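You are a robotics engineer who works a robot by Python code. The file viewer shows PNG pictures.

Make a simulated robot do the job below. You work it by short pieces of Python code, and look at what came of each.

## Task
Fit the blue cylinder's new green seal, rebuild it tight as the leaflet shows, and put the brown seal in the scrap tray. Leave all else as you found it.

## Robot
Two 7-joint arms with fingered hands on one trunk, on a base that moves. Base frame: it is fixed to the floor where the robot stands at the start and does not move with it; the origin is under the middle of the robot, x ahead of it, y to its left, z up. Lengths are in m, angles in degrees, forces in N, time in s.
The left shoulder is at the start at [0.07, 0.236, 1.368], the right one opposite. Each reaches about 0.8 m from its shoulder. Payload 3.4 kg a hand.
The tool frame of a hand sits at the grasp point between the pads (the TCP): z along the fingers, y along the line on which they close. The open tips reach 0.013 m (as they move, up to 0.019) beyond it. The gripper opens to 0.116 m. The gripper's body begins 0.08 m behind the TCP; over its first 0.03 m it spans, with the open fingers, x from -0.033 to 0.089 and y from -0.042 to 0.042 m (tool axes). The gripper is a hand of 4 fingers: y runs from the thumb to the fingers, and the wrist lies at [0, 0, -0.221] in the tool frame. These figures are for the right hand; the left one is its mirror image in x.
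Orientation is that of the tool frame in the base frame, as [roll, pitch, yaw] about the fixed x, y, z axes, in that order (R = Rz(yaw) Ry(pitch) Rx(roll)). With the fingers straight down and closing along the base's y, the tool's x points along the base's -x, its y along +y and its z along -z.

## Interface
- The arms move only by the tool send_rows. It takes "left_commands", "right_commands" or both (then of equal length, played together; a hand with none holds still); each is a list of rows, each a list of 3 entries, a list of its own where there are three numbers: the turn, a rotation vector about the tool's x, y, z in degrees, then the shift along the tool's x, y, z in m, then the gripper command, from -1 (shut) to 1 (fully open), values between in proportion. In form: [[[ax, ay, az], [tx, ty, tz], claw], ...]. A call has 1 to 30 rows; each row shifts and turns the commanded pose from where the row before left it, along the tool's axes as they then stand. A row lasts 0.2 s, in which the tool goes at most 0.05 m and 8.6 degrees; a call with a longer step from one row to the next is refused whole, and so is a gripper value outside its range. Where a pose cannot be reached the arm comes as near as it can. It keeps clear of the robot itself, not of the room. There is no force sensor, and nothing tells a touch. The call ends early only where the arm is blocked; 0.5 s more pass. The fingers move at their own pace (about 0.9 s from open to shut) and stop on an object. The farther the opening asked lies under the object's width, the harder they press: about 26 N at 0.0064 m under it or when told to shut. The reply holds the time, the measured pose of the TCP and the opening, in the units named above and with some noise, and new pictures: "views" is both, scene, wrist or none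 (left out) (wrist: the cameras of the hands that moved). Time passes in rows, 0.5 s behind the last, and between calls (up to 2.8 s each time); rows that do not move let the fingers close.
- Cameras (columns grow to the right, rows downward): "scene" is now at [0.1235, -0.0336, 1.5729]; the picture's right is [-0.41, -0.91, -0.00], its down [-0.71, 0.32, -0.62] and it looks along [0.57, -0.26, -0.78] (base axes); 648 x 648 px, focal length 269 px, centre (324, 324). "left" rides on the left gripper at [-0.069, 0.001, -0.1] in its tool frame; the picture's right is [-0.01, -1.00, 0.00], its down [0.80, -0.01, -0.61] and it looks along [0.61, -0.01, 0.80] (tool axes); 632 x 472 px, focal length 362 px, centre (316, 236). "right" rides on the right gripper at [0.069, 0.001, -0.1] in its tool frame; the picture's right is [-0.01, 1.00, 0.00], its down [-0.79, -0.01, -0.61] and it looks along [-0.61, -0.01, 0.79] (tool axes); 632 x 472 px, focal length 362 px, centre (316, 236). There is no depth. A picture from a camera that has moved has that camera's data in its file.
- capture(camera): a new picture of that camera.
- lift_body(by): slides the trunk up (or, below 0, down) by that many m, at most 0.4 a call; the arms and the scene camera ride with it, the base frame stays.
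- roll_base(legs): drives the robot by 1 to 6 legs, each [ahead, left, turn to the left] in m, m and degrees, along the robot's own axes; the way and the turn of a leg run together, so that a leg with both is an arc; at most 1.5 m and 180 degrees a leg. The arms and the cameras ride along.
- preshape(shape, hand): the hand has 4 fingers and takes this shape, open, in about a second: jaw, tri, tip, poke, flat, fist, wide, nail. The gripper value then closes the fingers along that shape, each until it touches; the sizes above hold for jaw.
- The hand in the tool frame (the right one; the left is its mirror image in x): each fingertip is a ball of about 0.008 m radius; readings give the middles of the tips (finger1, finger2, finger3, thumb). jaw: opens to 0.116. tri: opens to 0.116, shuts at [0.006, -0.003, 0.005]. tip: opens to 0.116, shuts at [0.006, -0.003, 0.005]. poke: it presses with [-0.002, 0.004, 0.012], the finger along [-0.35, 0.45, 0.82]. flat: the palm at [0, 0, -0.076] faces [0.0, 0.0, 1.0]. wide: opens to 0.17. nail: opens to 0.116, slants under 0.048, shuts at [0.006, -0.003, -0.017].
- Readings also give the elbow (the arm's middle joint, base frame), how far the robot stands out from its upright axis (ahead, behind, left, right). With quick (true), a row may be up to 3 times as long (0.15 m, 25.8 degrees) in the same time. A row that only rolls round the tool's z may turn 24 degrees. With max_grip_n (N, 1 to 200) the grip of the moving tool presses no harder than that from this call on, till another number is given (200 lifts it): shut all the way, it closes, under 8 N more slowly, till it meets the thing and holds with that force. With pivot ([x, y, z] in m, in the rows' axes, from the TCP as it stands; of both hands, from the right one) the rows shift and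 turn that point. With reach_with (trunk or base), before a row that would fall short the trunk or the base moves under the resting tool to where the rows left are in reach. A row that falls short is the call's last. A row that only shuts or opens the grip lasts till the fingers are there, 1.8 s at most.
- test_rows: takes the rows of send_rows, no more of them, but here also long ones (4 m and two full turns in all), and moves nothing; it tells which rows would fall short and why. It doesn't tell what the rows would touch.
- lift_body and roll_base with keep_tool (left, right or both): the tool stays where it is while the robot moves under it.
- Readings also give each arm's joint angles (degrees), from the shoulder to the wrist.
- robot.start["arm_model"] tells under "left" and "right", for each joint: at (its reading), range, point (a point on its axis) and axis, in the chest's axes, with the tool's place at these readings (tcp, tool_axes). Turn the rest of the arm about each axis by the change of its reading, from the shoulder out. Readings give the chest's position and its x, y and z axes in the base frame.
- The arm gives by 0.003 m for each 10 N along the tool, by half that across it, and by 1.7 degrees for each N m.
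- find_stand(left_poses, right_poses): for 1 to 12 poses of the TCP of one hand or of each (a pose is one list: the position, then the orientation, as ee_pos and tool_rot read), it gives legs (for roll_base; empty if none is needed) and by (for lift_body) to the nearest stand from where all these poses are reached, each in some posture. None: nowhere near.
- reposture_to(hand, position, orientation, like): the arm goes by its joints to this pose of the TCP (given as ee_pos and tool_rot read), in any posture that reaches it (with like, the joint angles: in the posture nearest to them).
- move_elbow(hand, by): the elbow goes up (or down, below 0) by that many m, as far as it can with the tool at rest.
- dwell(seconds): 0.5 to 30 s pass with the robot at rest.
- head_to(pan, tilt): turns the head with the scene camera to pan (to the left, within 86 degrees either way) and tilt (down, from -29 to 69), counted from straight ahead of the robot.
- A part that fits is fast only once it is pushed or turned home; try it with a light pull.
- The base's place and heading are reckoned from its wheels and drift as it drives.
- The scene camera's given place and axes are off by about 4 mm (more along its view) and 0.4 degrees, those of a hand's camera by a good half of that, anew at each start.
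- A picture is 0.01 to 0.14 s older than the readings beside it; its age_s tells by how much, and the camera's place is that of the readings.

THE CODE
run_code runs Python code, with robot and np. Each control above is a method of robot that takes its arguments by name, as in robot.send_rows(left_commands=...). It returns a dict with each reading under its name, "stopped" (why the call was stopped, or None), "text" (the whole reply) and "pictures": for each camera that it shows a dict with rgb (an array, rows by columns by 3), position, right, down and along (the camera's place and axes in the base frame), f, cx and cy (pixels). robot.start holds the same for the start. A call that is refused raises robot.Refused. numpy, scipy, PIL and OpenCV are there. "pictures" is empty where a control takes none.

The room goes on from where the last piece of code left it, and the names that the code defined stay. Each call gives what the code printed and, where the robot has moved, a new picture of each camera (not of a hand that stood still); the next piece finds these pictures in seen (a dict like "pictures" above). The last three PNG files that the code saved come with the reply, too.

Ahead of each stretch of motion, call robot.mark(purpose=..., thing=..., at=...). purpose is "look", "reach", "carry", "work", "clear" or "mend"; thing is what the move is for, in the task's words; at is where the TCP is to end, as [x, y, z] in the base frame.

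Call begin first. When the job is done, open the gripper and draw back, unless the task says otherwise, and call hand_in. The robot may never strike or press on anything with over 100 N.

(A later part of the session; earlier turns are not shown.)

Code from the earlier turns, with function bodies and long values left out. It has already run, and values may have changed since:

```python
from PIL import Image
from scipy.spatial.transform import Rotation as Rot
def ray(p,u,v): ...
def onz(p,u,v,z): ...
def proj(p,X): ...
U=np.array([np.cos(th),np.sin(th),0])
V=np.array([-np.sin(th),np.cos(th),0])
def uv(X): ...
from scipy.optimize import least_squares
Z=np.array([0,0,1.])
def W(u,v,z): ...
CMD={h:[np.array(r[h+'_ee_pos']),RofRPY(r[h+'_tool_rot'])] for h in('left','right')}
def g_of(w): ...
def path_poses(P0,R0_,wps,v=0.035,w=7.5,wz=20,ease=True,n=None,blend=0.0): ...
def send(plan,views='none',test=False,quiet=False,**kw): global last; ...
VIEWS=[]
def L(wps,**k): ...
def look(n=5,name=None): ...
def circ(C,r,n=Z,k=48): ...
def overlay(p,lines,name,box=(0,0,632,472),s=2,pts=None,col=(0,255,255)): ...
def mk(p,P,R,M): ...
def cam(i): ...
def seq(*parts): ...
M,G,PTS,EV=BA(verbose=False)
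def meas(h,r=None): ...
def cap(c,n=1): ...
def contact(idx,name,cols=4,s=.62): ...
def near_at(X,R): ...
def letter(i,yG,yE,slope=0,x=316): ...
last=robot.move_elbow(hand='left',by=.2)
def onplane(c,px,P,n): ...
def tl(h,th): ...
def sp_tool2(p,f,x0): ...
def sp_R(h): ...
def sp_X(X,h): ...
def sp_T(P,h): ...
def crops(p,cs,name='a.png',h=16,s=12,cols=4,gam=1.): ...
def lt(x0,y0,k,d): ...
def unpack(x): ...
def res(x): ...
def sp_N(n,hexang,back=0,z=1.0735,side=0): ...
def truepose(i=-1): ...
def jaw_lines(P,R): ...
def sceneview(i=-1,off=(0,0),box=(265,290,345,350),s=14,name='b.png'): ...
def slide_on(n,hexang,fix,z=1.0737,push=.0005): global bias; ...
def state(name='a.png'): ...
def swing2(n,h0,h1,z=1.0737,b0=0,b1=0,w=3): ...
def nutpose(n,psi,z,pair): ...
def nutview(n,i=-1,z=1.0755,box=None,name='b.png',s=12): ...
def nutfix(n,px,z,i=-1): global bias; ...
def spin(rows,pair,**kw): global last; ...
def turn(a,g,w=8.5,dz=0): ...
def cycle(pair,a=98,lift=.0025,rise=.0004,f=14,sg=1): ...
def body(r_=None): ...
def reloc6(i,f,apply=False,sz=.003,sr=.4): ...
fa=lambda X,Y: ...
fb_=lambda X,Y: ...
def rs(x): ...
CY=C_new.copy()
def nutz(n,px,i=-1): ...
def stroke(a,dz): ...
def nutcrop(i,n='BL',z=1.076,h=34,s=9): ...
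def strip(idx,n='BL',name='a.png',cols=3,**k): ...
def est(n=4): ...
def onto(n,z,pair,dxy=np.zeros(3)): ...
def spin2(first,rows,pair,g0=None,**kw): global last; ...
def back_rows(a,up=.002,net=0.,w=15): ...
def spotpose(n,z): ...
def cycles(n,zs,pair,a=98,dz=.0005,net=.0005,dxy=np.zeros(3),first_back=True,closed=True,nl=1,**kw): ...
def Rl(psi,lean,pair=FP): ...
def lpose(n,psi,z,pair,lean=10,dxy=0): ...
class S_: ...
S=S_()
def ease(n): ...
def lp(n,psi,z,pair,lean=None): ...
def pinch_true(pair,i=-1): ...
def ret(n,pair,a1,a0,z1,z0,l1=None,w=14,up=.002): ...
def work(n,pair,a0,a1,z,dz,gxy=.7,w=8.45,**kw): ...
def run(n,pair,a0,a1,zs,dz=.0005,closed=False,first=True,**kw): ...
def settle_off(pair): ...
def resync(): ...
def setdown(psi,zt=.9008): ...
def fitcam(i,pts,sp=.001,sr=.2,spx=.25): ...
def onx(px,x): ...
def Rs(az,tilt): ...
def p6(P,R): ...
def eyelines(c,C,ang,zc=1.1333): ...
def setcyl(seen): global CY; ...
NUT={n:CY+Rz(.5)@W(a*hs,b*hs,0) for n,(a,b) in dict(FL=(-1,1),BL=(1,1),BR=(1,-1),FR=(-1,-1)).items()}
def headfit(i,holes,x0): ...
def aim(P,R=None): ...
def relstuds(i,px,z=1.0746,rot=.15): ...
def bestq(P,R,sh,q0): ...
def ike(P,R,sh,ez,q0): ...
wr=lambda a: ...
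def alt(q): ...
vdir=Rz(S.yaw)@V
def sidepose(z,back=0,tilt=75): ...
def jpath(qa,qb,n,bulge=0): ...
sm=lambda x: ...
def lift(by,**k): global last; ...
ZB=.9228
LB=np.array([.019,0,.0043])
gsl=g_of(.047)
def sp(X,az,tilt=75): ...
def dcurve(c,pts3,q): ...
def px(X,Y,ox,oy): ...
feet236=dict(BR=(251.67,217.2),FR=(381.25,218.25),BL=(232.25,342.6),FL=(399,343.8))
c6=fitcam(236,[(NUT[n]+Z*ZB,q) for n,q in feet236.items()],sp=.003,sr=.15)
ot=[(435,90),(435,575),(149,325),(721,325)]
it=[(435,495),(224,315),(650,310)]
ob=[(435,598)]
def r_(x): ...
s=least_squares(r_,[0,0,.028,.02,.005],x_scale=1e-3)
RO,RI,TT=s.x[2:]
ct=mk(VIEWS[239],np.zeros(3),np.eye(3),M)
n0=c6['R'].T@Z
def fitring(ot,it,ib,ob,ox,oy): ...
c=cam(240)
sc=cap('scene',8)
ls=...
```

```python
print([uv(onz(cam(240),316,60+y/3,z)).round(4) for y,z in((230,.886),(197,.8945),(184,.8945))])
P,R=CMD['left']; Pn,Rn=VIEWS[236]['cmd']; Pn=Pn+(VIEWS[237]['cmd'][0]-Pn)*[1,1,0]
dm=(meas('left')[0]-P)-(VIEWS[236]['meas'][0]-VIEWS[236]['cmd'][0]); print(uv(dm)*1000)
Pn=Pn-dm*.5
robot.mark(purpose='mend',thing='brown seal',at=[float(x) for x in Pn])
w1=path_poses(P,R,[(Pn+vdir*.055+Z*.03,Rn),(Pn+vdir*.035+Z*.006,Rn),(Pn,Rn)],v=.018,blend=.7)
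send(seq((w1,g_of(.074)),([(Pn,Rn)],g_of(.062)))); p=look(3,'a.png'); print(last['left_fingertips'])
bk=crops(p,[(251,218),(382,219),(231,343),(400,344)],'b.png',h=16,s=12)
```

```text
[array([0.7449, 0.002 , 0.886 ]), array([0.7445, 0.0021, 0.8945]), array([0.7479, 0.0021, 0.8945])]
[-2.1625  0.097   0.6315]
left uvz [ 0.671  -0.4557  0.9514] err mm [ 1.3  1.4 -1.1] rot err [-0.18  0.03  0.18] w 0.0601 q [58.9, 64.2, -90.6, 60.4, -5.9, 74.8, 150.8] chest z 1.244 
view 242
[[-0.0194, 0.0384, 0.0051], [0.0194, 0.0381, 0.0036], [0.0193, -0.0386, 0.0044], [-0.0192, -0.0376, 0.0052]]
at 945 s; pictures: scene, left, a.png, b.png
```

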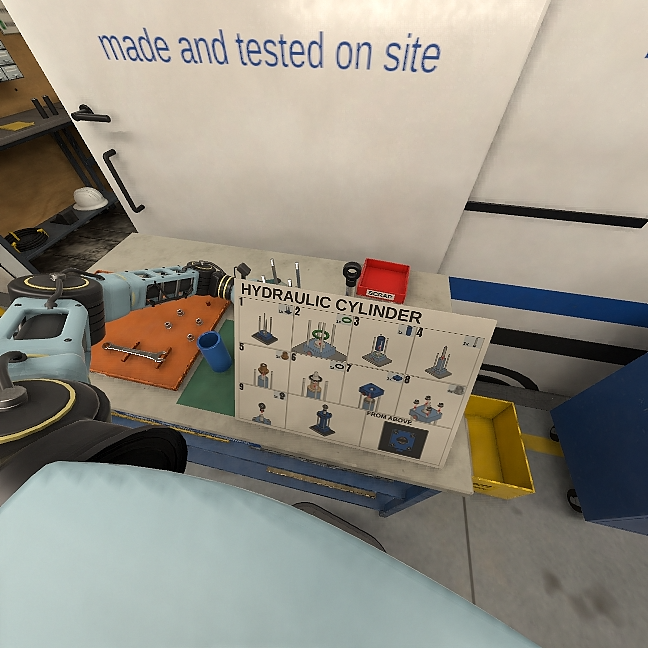

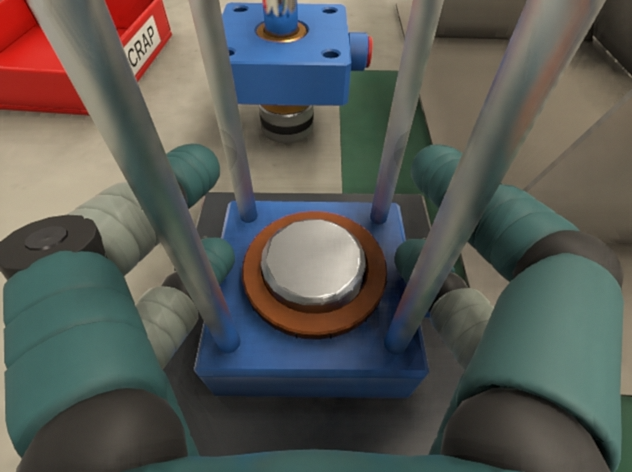

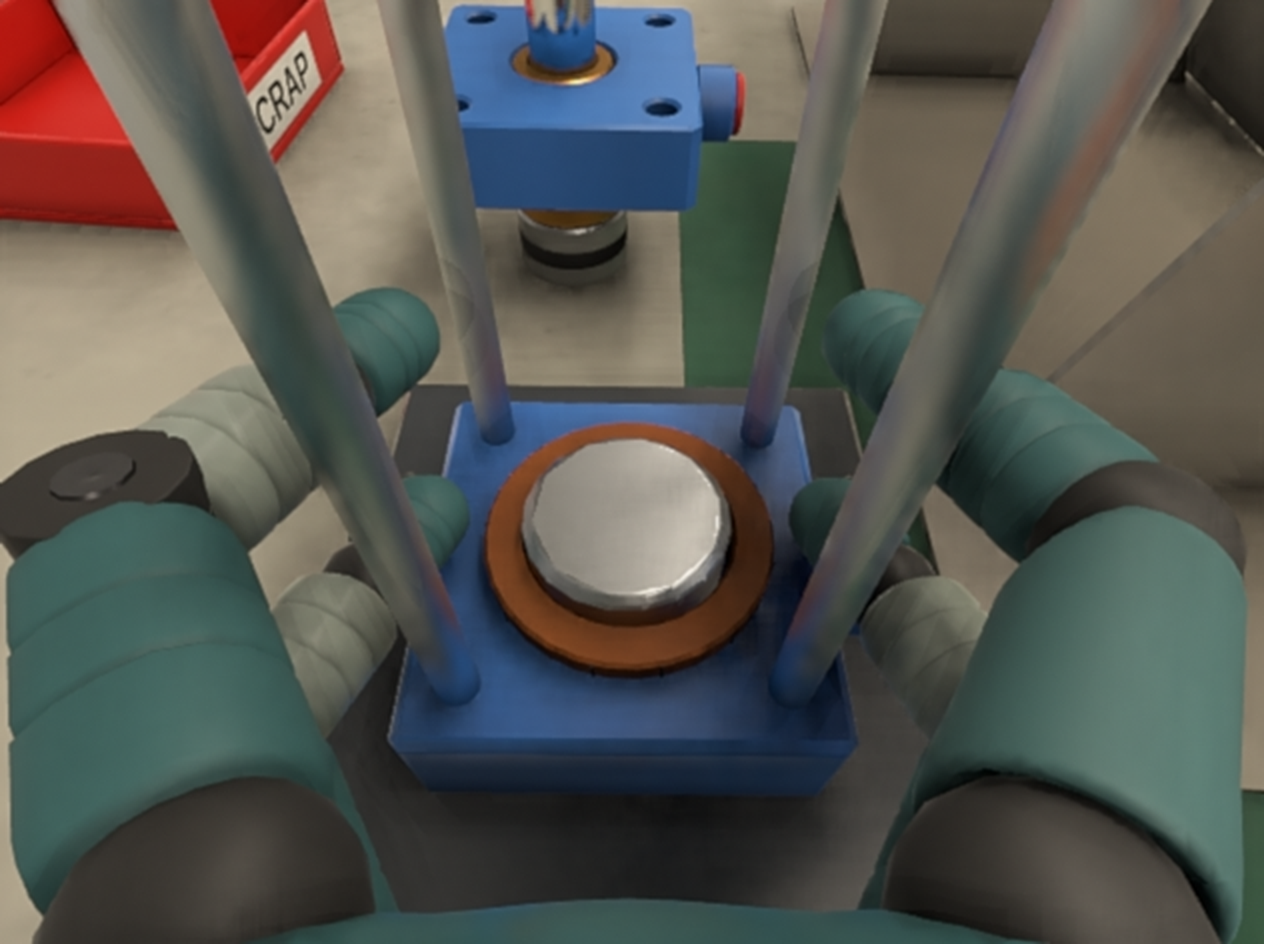

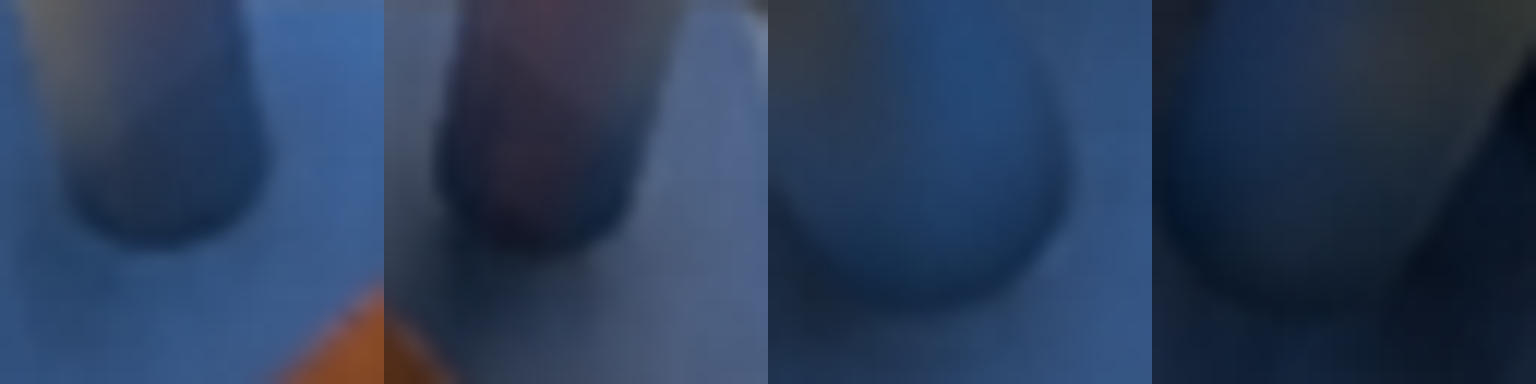

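```python
feet=dict(BR=bk(0,165,172),FR=bk(1,538,175),BL=bk(2,925,178),FL=bk(3,1308,182))
c=fitcam(242,[(NUT[n]+Z*ZB,q) for n,q in feet.items()],sp=.003,sr=.15)
ball=c['P']+c['R']@LB; print('ball rel',(uv(ball-CY-Z*ZB)*1000).round(1),'roll',np.degrees(c['R'][2,1]).round(2))
overlay(VIEWS[242],[proj(c,circ(CY+Z*(ZB+.0053),.0275))],'a.png',(206,190,426,350),5)
P,R=CMD['left']; Pn=P+(CY+Z*(ZB+.0066)-vdir*.0003-ball)
P1=Pn+Z*.17
up=path_poses(Pn,R,[(Pn+Z*.003,R)],n=1)+path_poses(Pn+Z*.003,R,[(P1,R)],v=.03)
PS=W(.7215,-.025,0)
wps=[(P1+V*.05+Z*.003,R),sp(W(.69,-.27,1.08),-62),sp(W(.70,-.11,.99),-22,72),sp(PS+Z*.925,3,70),sp(PS+Z*.8995,3,70)]
way=path_poses(P1,R,wps,v=.04,w=7.8,blend=.8); print(len(up),len(way))
q=np.array(last['left_joint angles'])
for k,(Pq,Rq) in enumerate(up[-1:]+way):
    q,err,e=ike(Pq,Rq,np.zeros(3),1.22,q)
    if k%3==0 or k==len(way): print(k,uv(Pq).round(3),q.round().astype(int),round(err,1),uv(e).round(2))
t=send({'left':(up+way,gsl)},test=True)
```

```text
242 shift [ 0.8 -1.5 -1.4] [-0.51  0.08 -0.09] res [-0.5 -1.9  0.8 -1.6  2.4  1.3 -2.6  1.4]
ball rel [-0.3 -0.4  8.9] roll -0.15
9 16
0 [ 0.67  -0.457  1.12 ] [ 69  78 -77  80 -17  74 176] 0.0 [ 0.37 -0.2   1.22]
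3 [ 0.675 -0.371  1.117] [ 54  83 -61  72 -16  80 174] 0.0 [ 0.35 -0.18  1.22]
6 [ 0.69  -0.264  1.094] [ 129   96 -142   69  -11   70  171] 0.0 [ 0.3  -0.17  1.22]
9 [ 0.697 -0.175  1.046] [ 104  100 -126   69    0   54  165] 0.0 [ 0.27 -0.16  1.22]
12 [ 0.707 -0.091  0.994] [ 100   98 -135   65   26   39  151] 0.0 [ 0.28 -0.16  1.22]
15 [ 0.724 -0.026  0.935] [  86   82 -147   54   80   37  128] 0.1 [ 0.34 -0.18  1.21]
16 [ 0.724 -0.025  0.919] [  78   77 -147   50   87   41  129] 0.2 [ 0.36 -0.19  1.2 ]
every row is in reach
left fingertips at the last pose, as now bent (base frame): [[0.718, -0.144, 0.935], [0.704, -0.142, 0.9], [0.693, -0.217, 0.9], [0.705, -0.219, 0.935]]
at 945 s; pictures: scene, a.png
```

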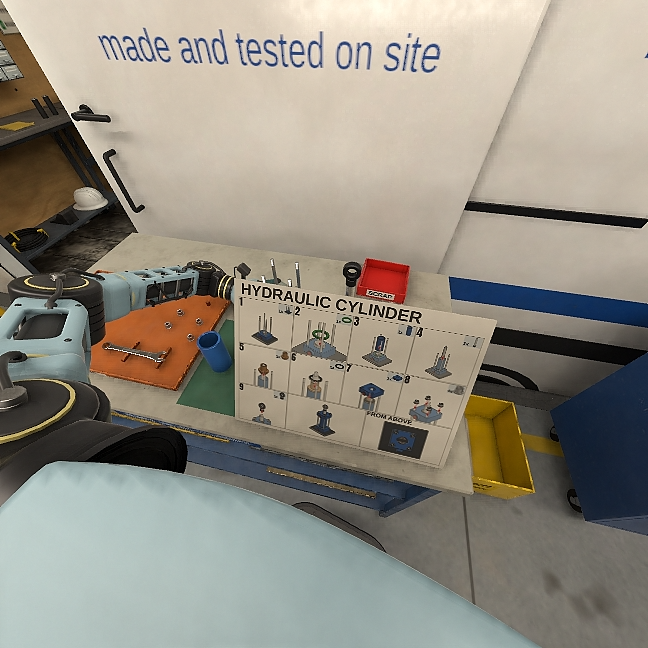

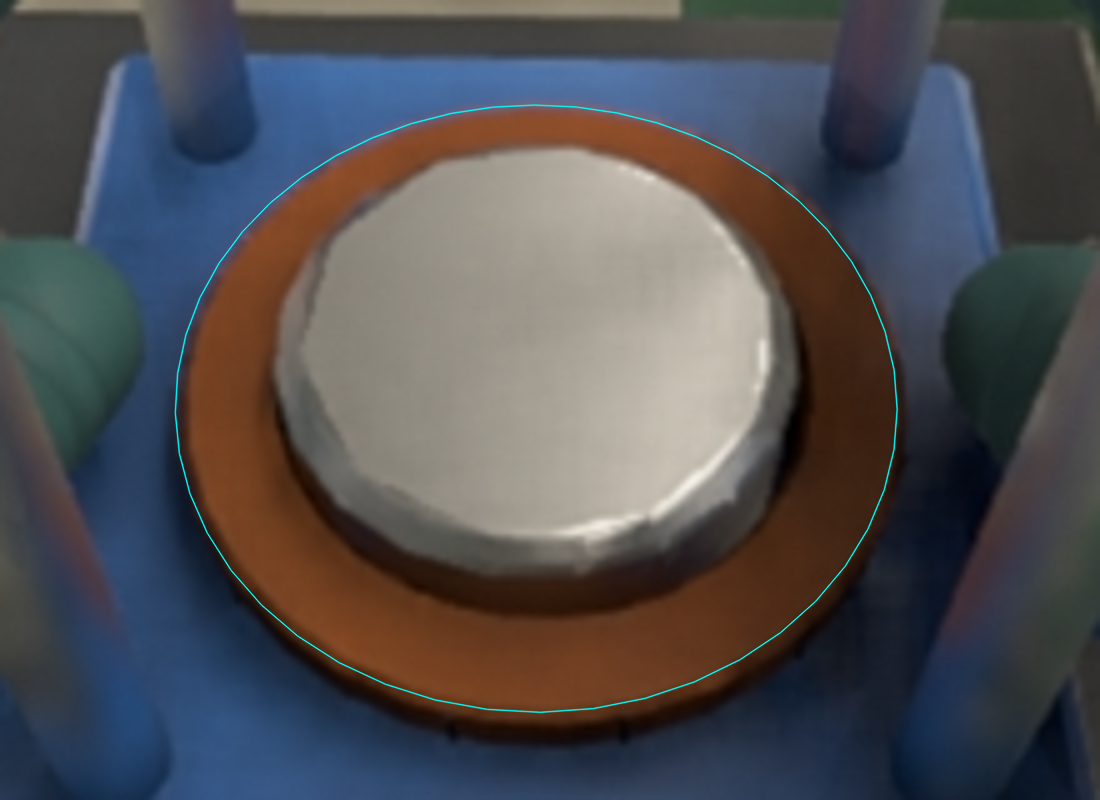

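```python
def brown(p):
    im=p['rgb'].astype(float); r,g,b=im[...,0],im[...,1],im[...,2]
    return (r>g*1.45)&(r>b*2.2)&(r>45)&(g>b*1.25)
def faredge(p,m=brown):
    k=m(p)[185:300,300:330].mean(1)>.6; return 185+int(np.argmax(k)) if k.any() else None
print([faredge(VIEWS[i]) for i in(236,237,238,239,242)])
gsl=g_of(.043)
robot.mark(purpose='work',thing='brown seal',at=[float(x) for x in Pn+Z*.012])
send(seq(([(Pn,R)],g_of(.062)),([(Pn,R)],gsl),([(Pn+Z*.003,R),(Pn+Z*.012,R)],gsl)),max_grip_n=5); p=look(1); fe=faredge(p); print(fe,last['left_fingertips'],last['time_s'])
if fe and fe<216:
    robot.mark(purpose='carry',thing='brown seal',at=[float(x) for x in way[-1][0]])
    L([(P1,R)],v=.03); p=look(1); fe=faredge(p); print(fe,last['left_fingertips'],last['time_s'])
    if fe and fe<222:
        send(seq((way,gsl))); look(2); print(last['left_fingertips'],last['time_s'])
contact(range(243,len(VIEWS)),'a.png',cols=2,s=1.2)
```

```text
[214, 209, 210, 210, 213]
left uvz [ 0.6729 -0.4545  0.9619] err mm [ 2.9  2.5 -0.3] rot err [-0.18  0.03  0.18] w 0.0441 q [59.9, 65.3, -90.3, 61.9, -6.4, 74.5, 152.1] chest z 1.244 
view 243
211 [[-0.0193, 0.0292, 0.0044], [0.0186, 0.0329, 0.0046], [0.0189, -0.0329, 0.0048], [-0.0193, -0.0296, 0.0048]] 946.9
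left uvz [ 0.6746 -0.4524  1.1194] err mm [ 4.6  4.6 -0.8] rot err [-0.08  0.03  0.19] w 0.0414 q [85.8, 78.3, -97.0, 79.3, -11.3, 73.6, 172.6] chest z 1.2478 
view 244
None [[-0.0193, 0.0292, 0.0044], [0.0187, 0.0288, 0.0047], [0.0192, -0.0281, 0.0048], [-0.0193, -0.0296, 0.0048]] 948.9
at 949 s; pictures: scene, left, a.png
```

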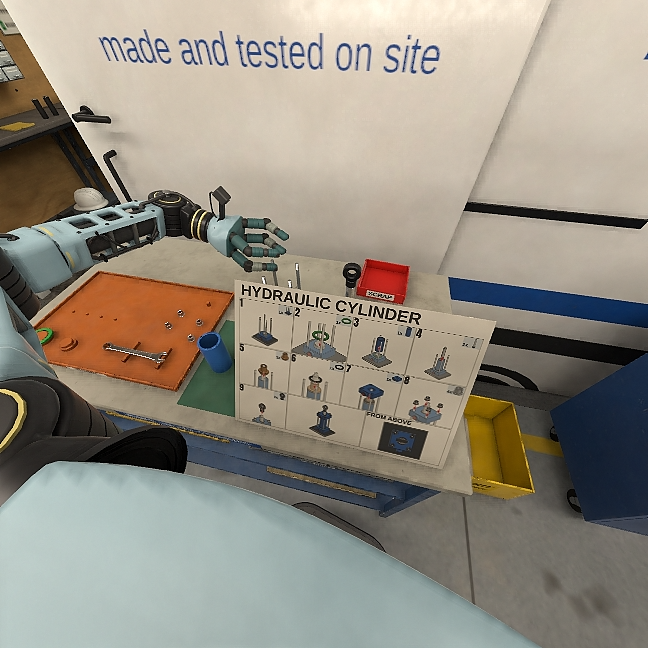

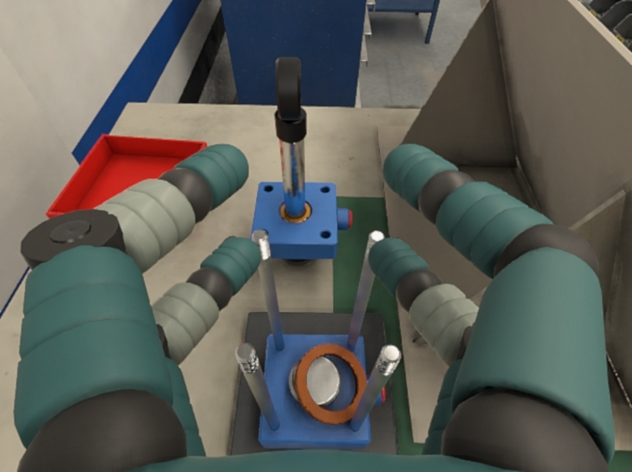

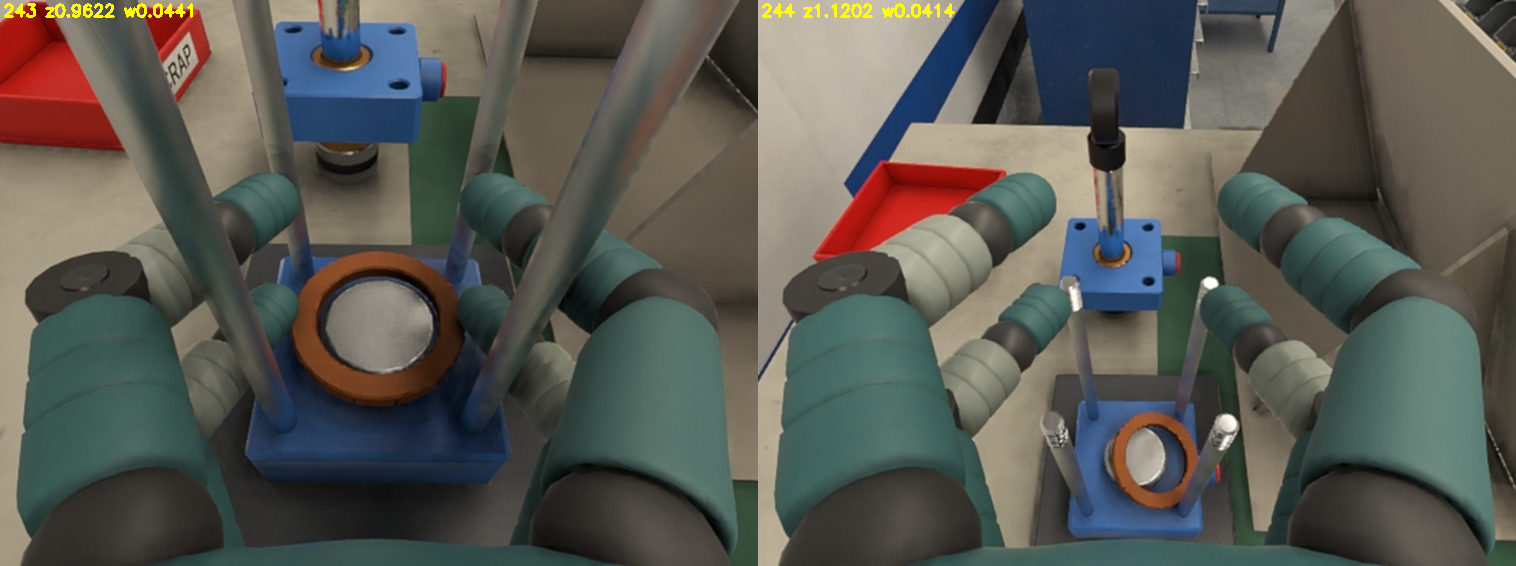

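```python
p=look(6); overlay(p,[],'a.png',(230,310,410,460),8)
overlay(VIEWS[243],[],'b.png',(0,120,632,472),2.5)
```

```text
view 245
at 949 s; pictures: a.png, b.png
```

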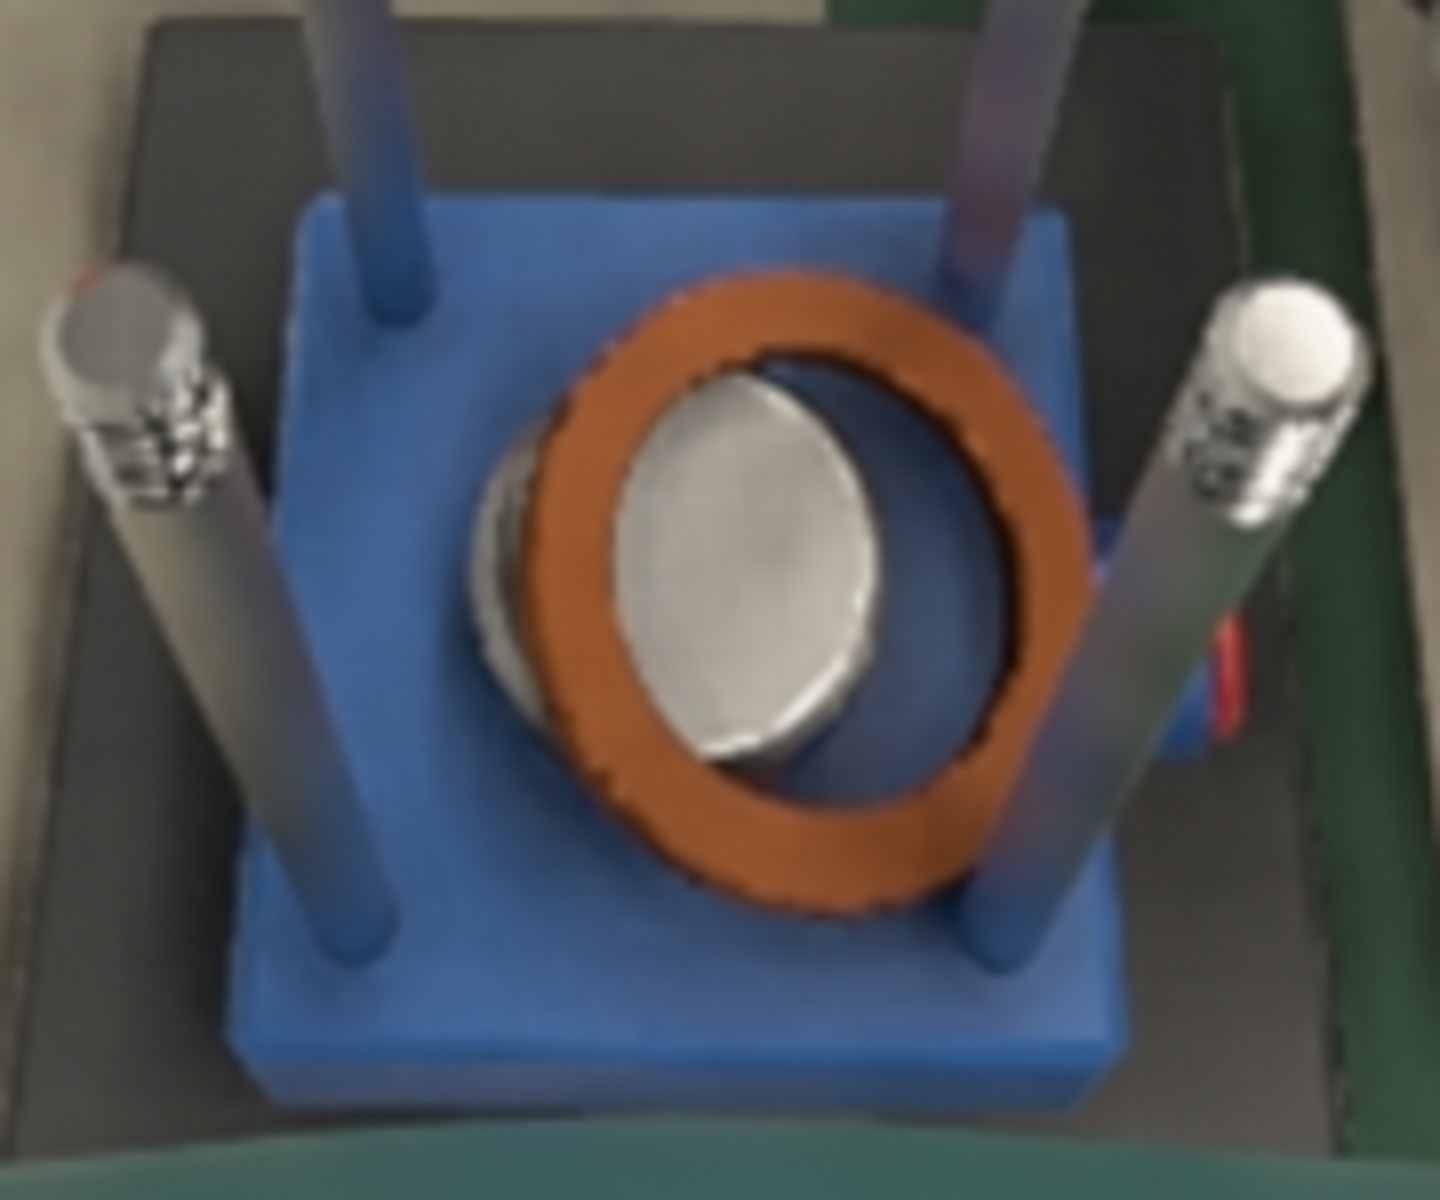

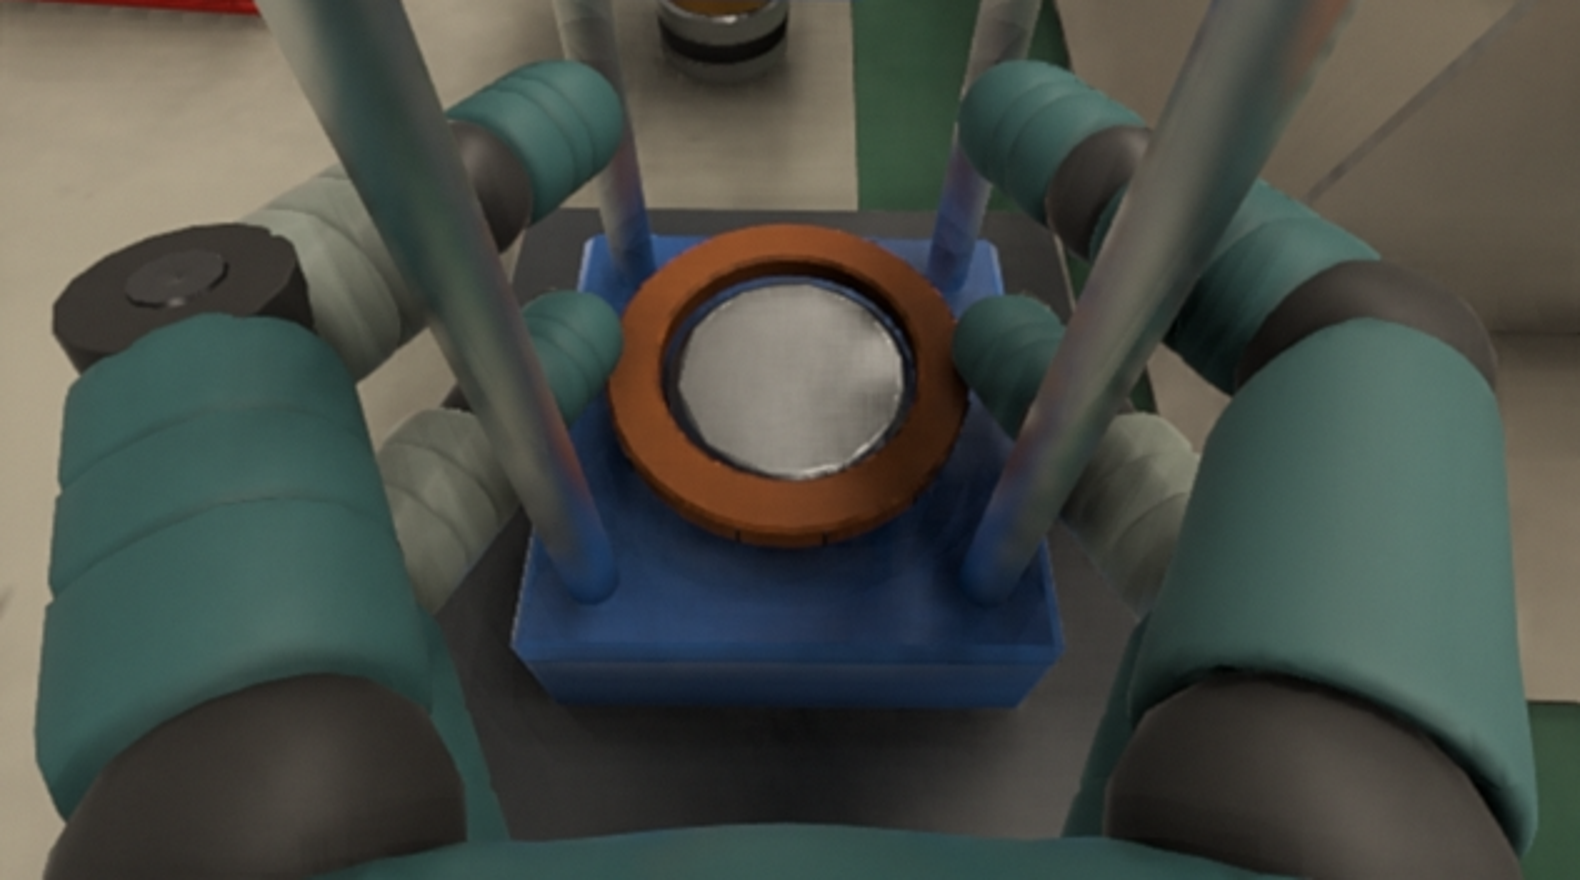

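```python
q8=lambda X,Y: np.array([230+X/8,310+Y/8])
feet=dict(BR=q8(398,297),FR=q8(968,305),BL=q8(357,928),FL=q8(997,935))
tops=dict(BL=q8(115,328),FL=q8(1297,340),BR=(260.5,235),FR=(376,236))
c=fitcam(245,[(NUT[n]+Z*ZB,q) for n,q in feet.items()]+[(NUT[n]+Z*1.0746,q) for n,q in tops.items() if n[1]=='L'],sp=.004,sr=.25)
ball=c['P']+c['R']@LB; print('ball rel',(uv(ball-CY-Z*ZB)*1000).round(1),'cmd ball',(uv(CMD['left'][0]+CMD['left'][1]@LB-CY-Z*ZB)*1000).round(1))
ot=[(800,270),(830,912),(545,600),(1098,560),(620,360),(1000,360)]; it=[(800,352),(840,812),(612,570),(1022,600),(700,750)]
def r_(x):
    C=CY+Z*(ZB+x[2])+U*x[0]+V*x[1]; n=Rot.from_rotvec(U*x[3]+V*x[4]).as_matrix()@Z
    low=(circ(C-n*.005,.0275,n)[:,2].min()-ZB)
    return [dcurve(c,circ(C,RO,n,k=96),q8(*q)) for q in ot]+[dcurve(c,circ(C,RI,n,k=96),q8(*q)) for q in it]+[low/.002]
s=least_squares(r_,[-.011,0,.012,0,-.25],x_scale=[1e-3]*3+[.02]*2); print((s.x[:3]*1000).round(1),np.degrees(s.x[3:]).round(1),s.fun.round(1))
x=s.x; C=CY+Z*(ZB+x[2])+U*x[0]+V*x[1]; n=Rot.from_rotvec(U*x[3]+V*x[4]).as_matrix()@Z
overlay(VIEWS[245],[proj(c,circ(C,RO,n)),proj(c,circ(C,RI,n)),proj(c,circ(CY+Z*(ZB+.011),.017))],'a.png',(230,310,410,460),6)
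overlay(VIEWS[245],[],'b.png',(0,120,632,472),2.5)
```

```text
245 shift [ 0.5 -1.5  0.9] [ 0.06 -0.02  0.04] res [ 1.1  0.9 -1.5  0.1 -0.  -0.3  0.4 -0.5 -0.5 -0.4  0.5  0.3]
ball rel [  2.1   3.  178.6] cmd ball [ -1.7  -0.1 178. ]
[-13.6   1.2  13.2] [ -5.9 -17.8] [-0.3 -0.8  0.1 -0.4  0.6 -0.3  0.6  0.6 -0.7  1.   0.8 -0.2]
at 949 s; pictures: a.png, b.png
```

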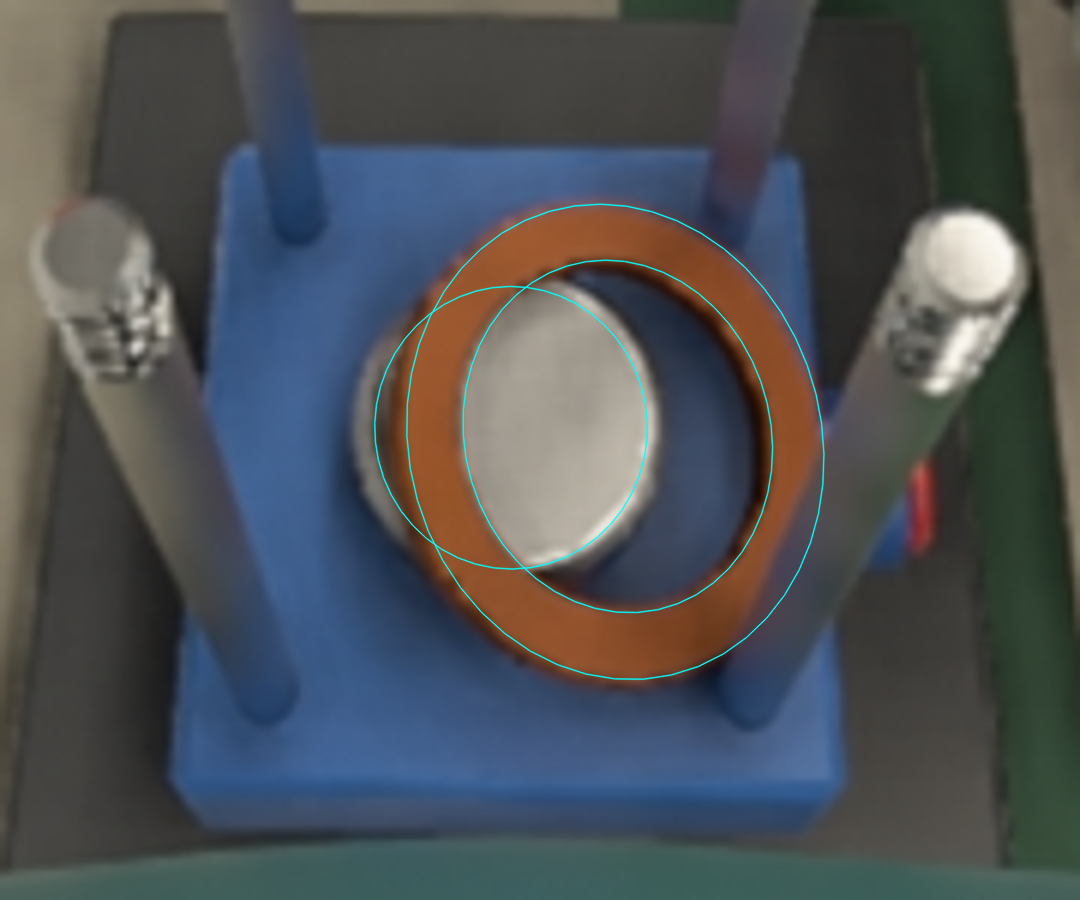

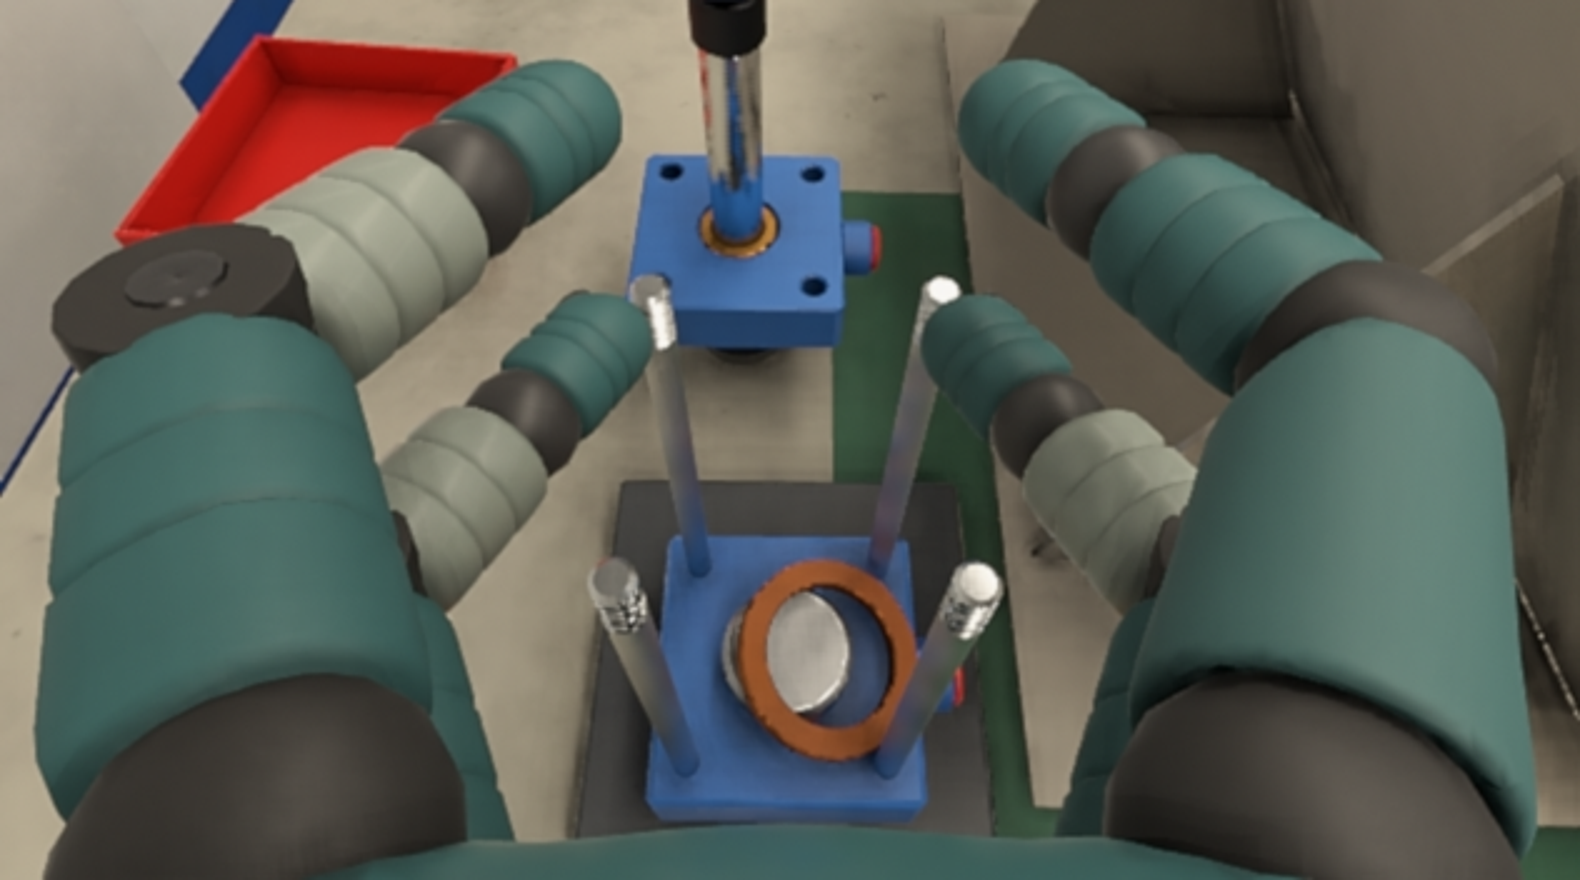

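```python
def onx(X,Y,x,rad):
    o,d=ray(ct,X/2.5,120+Y/2.5); t=(x-o[0])/d[0]; Pp=o+d*t; dep=(Pp-o)@ct['along']
    return (Pp*1000).round(1),round(rad/2.5*dep/362*1000,1)
for nm,X,Y,r in(('tip',1015,117,56),('DIP',1122,197,72),('PIP',1365,385,125),('MCP',1310,850,180)): print('up',nm,onx(X,Y,-.019,r))
for nm,X,Y,r in(('tip',967,338,45),('DIP',1047,428,55),('mid',1105,490,72)): print('lo',nm,onx(X,Y,.019,r))
for nm,X,Y,r in(('tip',607,338,45),('DIP',526,422,55),('mid',465,490,72)): print('lo',nm,onx(X,Y,.019,r))
print(VIEWS[245]['tips'])
```

```text
up tip (array([-19. , -28.6,   4.5]), np.float64(7.0))
up DIP (array([-19. , -36.5, -14.5]), np.float64(7.9))
up PIP (array([-19. , -48.2, -44. ]), np.float64(10.4))
up MCP (array([-19. , -27.6, -79.3]), np.float64(9.4))
lo tip (array([ 19. , -27.7,   6.3]), np.float64(6.9))
lo DIP (array([ 19. , -35.7, -12.5]), np.float64(7.5))
lo mid (array([ 19. , -40.7, -23.2]), np.float64(9.1))
lo tip (array([19. , 27.1,  5.7]), np.float64(6.8))
lo DIP (array([ 19. ,  35.3, -12. ]), np.float64(7.5))
lo mid (array([ 19. ,  40.2, -23.9]), np.float64(9.1))
[[-0.0193, 0.0292, 0.0044], [0.0187, 0.0288, 0.0047], [0.0192, -0.0281, 0.0048], [-0.0193, -0.0296, 0.0048]]
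at 949 s; pictures: none, as the robot has not moved
```

```python
def setcmd(c,keepz=True):
    P=c['P'].copy()
    if keepz: P[2]=(P[2]+2*truepose()[0][2])/3
    print('setcmd',(uv(P-CMD['left'][0])*1000).round(1),np.degrees(Rot.from_matrix(c['R']@CMD['left'][1].T).as_rotvec()).round(2)); CMD['left']=[P,c['R'].copy()]
setcmd(c)
udir=np.cross(vdir,Z)
def cage(du,dv,z,tilt=82): 
    R=Rs(-90+S.yaw,tilt); return (CY+udir*du+vdir*dv+Z*(ZB+z)-R@LB,R)
P,R=CMD['left']; tg=cage(0,0.001,.0125)
robot.mark(purpose='mend',thing='brown seal',at=[float(x) for x in tg[0]])
w1=path_poses(P,R,[cage(0,.001,.12,79),tg],v=.026,blend=.5)
t=send({'left':(w1,g_of(.086))},test=True)
if 'every row' in t['text']:
    send(seq((w1,g_of(.086))),max_grip_n=6); p=look(3,'a.png'); print(last['left_fingertips'])
    VIEWS[-1]['load']=20; c=cam(len(VIEWS)-1); cs=[proj(c,NUT[n]+Z*ZB).round() for n in('BR','FR','BL','FL')]; bk=crops(p,cs,'b.png',h=16,s=12)
```

```text
setcmd [3.8 3.1 0.1] [-0.03  0.06  0.24]
every row is in reach
left fingertips at the last pose, as now bent (base frame): [[0.58, -0.603, 0.974], [0.582, -0.598, 0.936], [0.526, -0.586, 0.936], [0.524, -0.591, 0.974]]
left uvz [ 0.6691 -0.4564  0.9567] err mm [-2.5 -2.8  2. ] rot err [-0.15 -0.19 -0.2 ] w 0.0859 q [60.4, 60.1, -98.4, 53.4, 5.4, 81.8, 144.1] chest z 1.2479 
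view 246
[[-0.0192, 0.0514, 0.0046], [0.0185, 0.0507, 0.0046], [0.019, -0.0511, 0.0048], [-0.0198, -0.0511, 0.0046]]
at 951 s; pictures: scene, left, a.png, b.png
```

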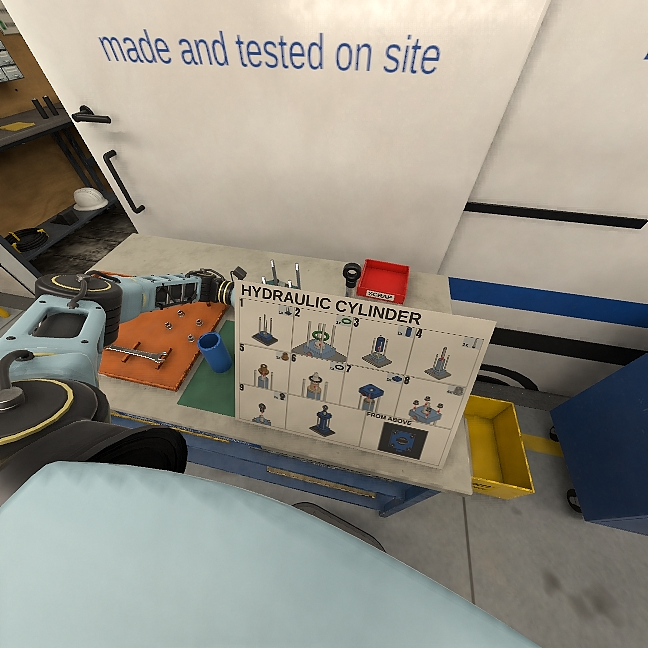

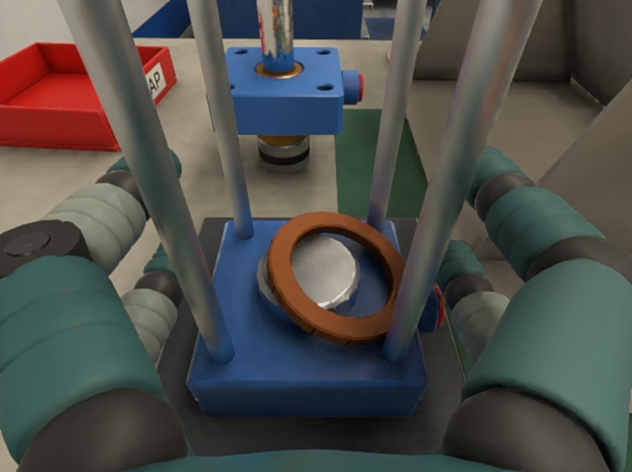

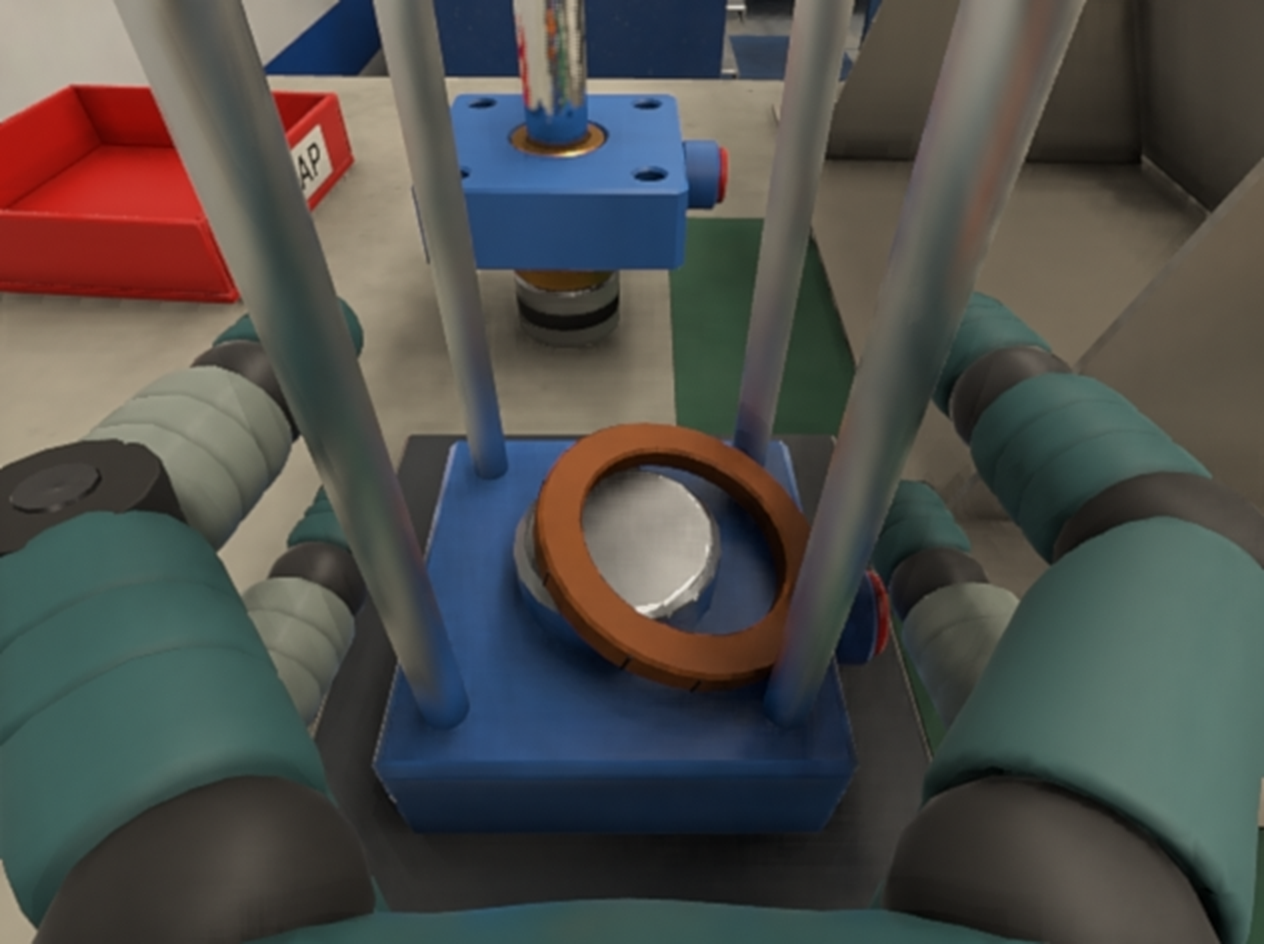

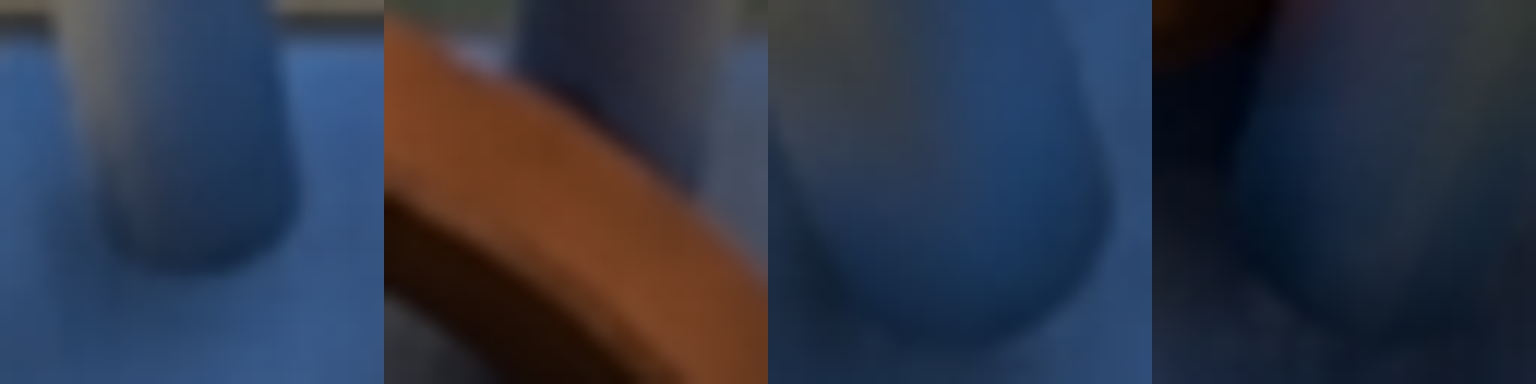

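```python
feet=dict(BR=bk(0,200,207),BL=bk(2,965,212),FL=bk(3,1380,215))
c=fitcam(246,[(NUT[n]+Z*ZB,q) for n,q in feet.items()],sp=.003,sr=.15)
def rel(c): d=c['P']+c['R']@LB-CY-Z*ZB; return np.array([d@udir,d@vdir,d[2]])
print('ball rel',(rel(c)*1000).round(1),'roll',np.degrees(c['R'][2,1]).round(2))
overlay(VIEWS[246],[proj(c,circ(C,RO,n)),proj(c,circ(C,RI,n))]+[proj(c,circ(NUT[k]+Z*ZB,.004)) for k in NUT],'a.png',(180,190,460,420),5)
```

```text
246 shift [ 0.7 -1.2 -1.1] [-0.34  0.   -0.01] res [ 0.2 -2.3  1.1  1.6 -1.3  0.1]
ball rel [-2.  -3.1 12.7] roll 0.28
at 951 s; pictures: a.png
```

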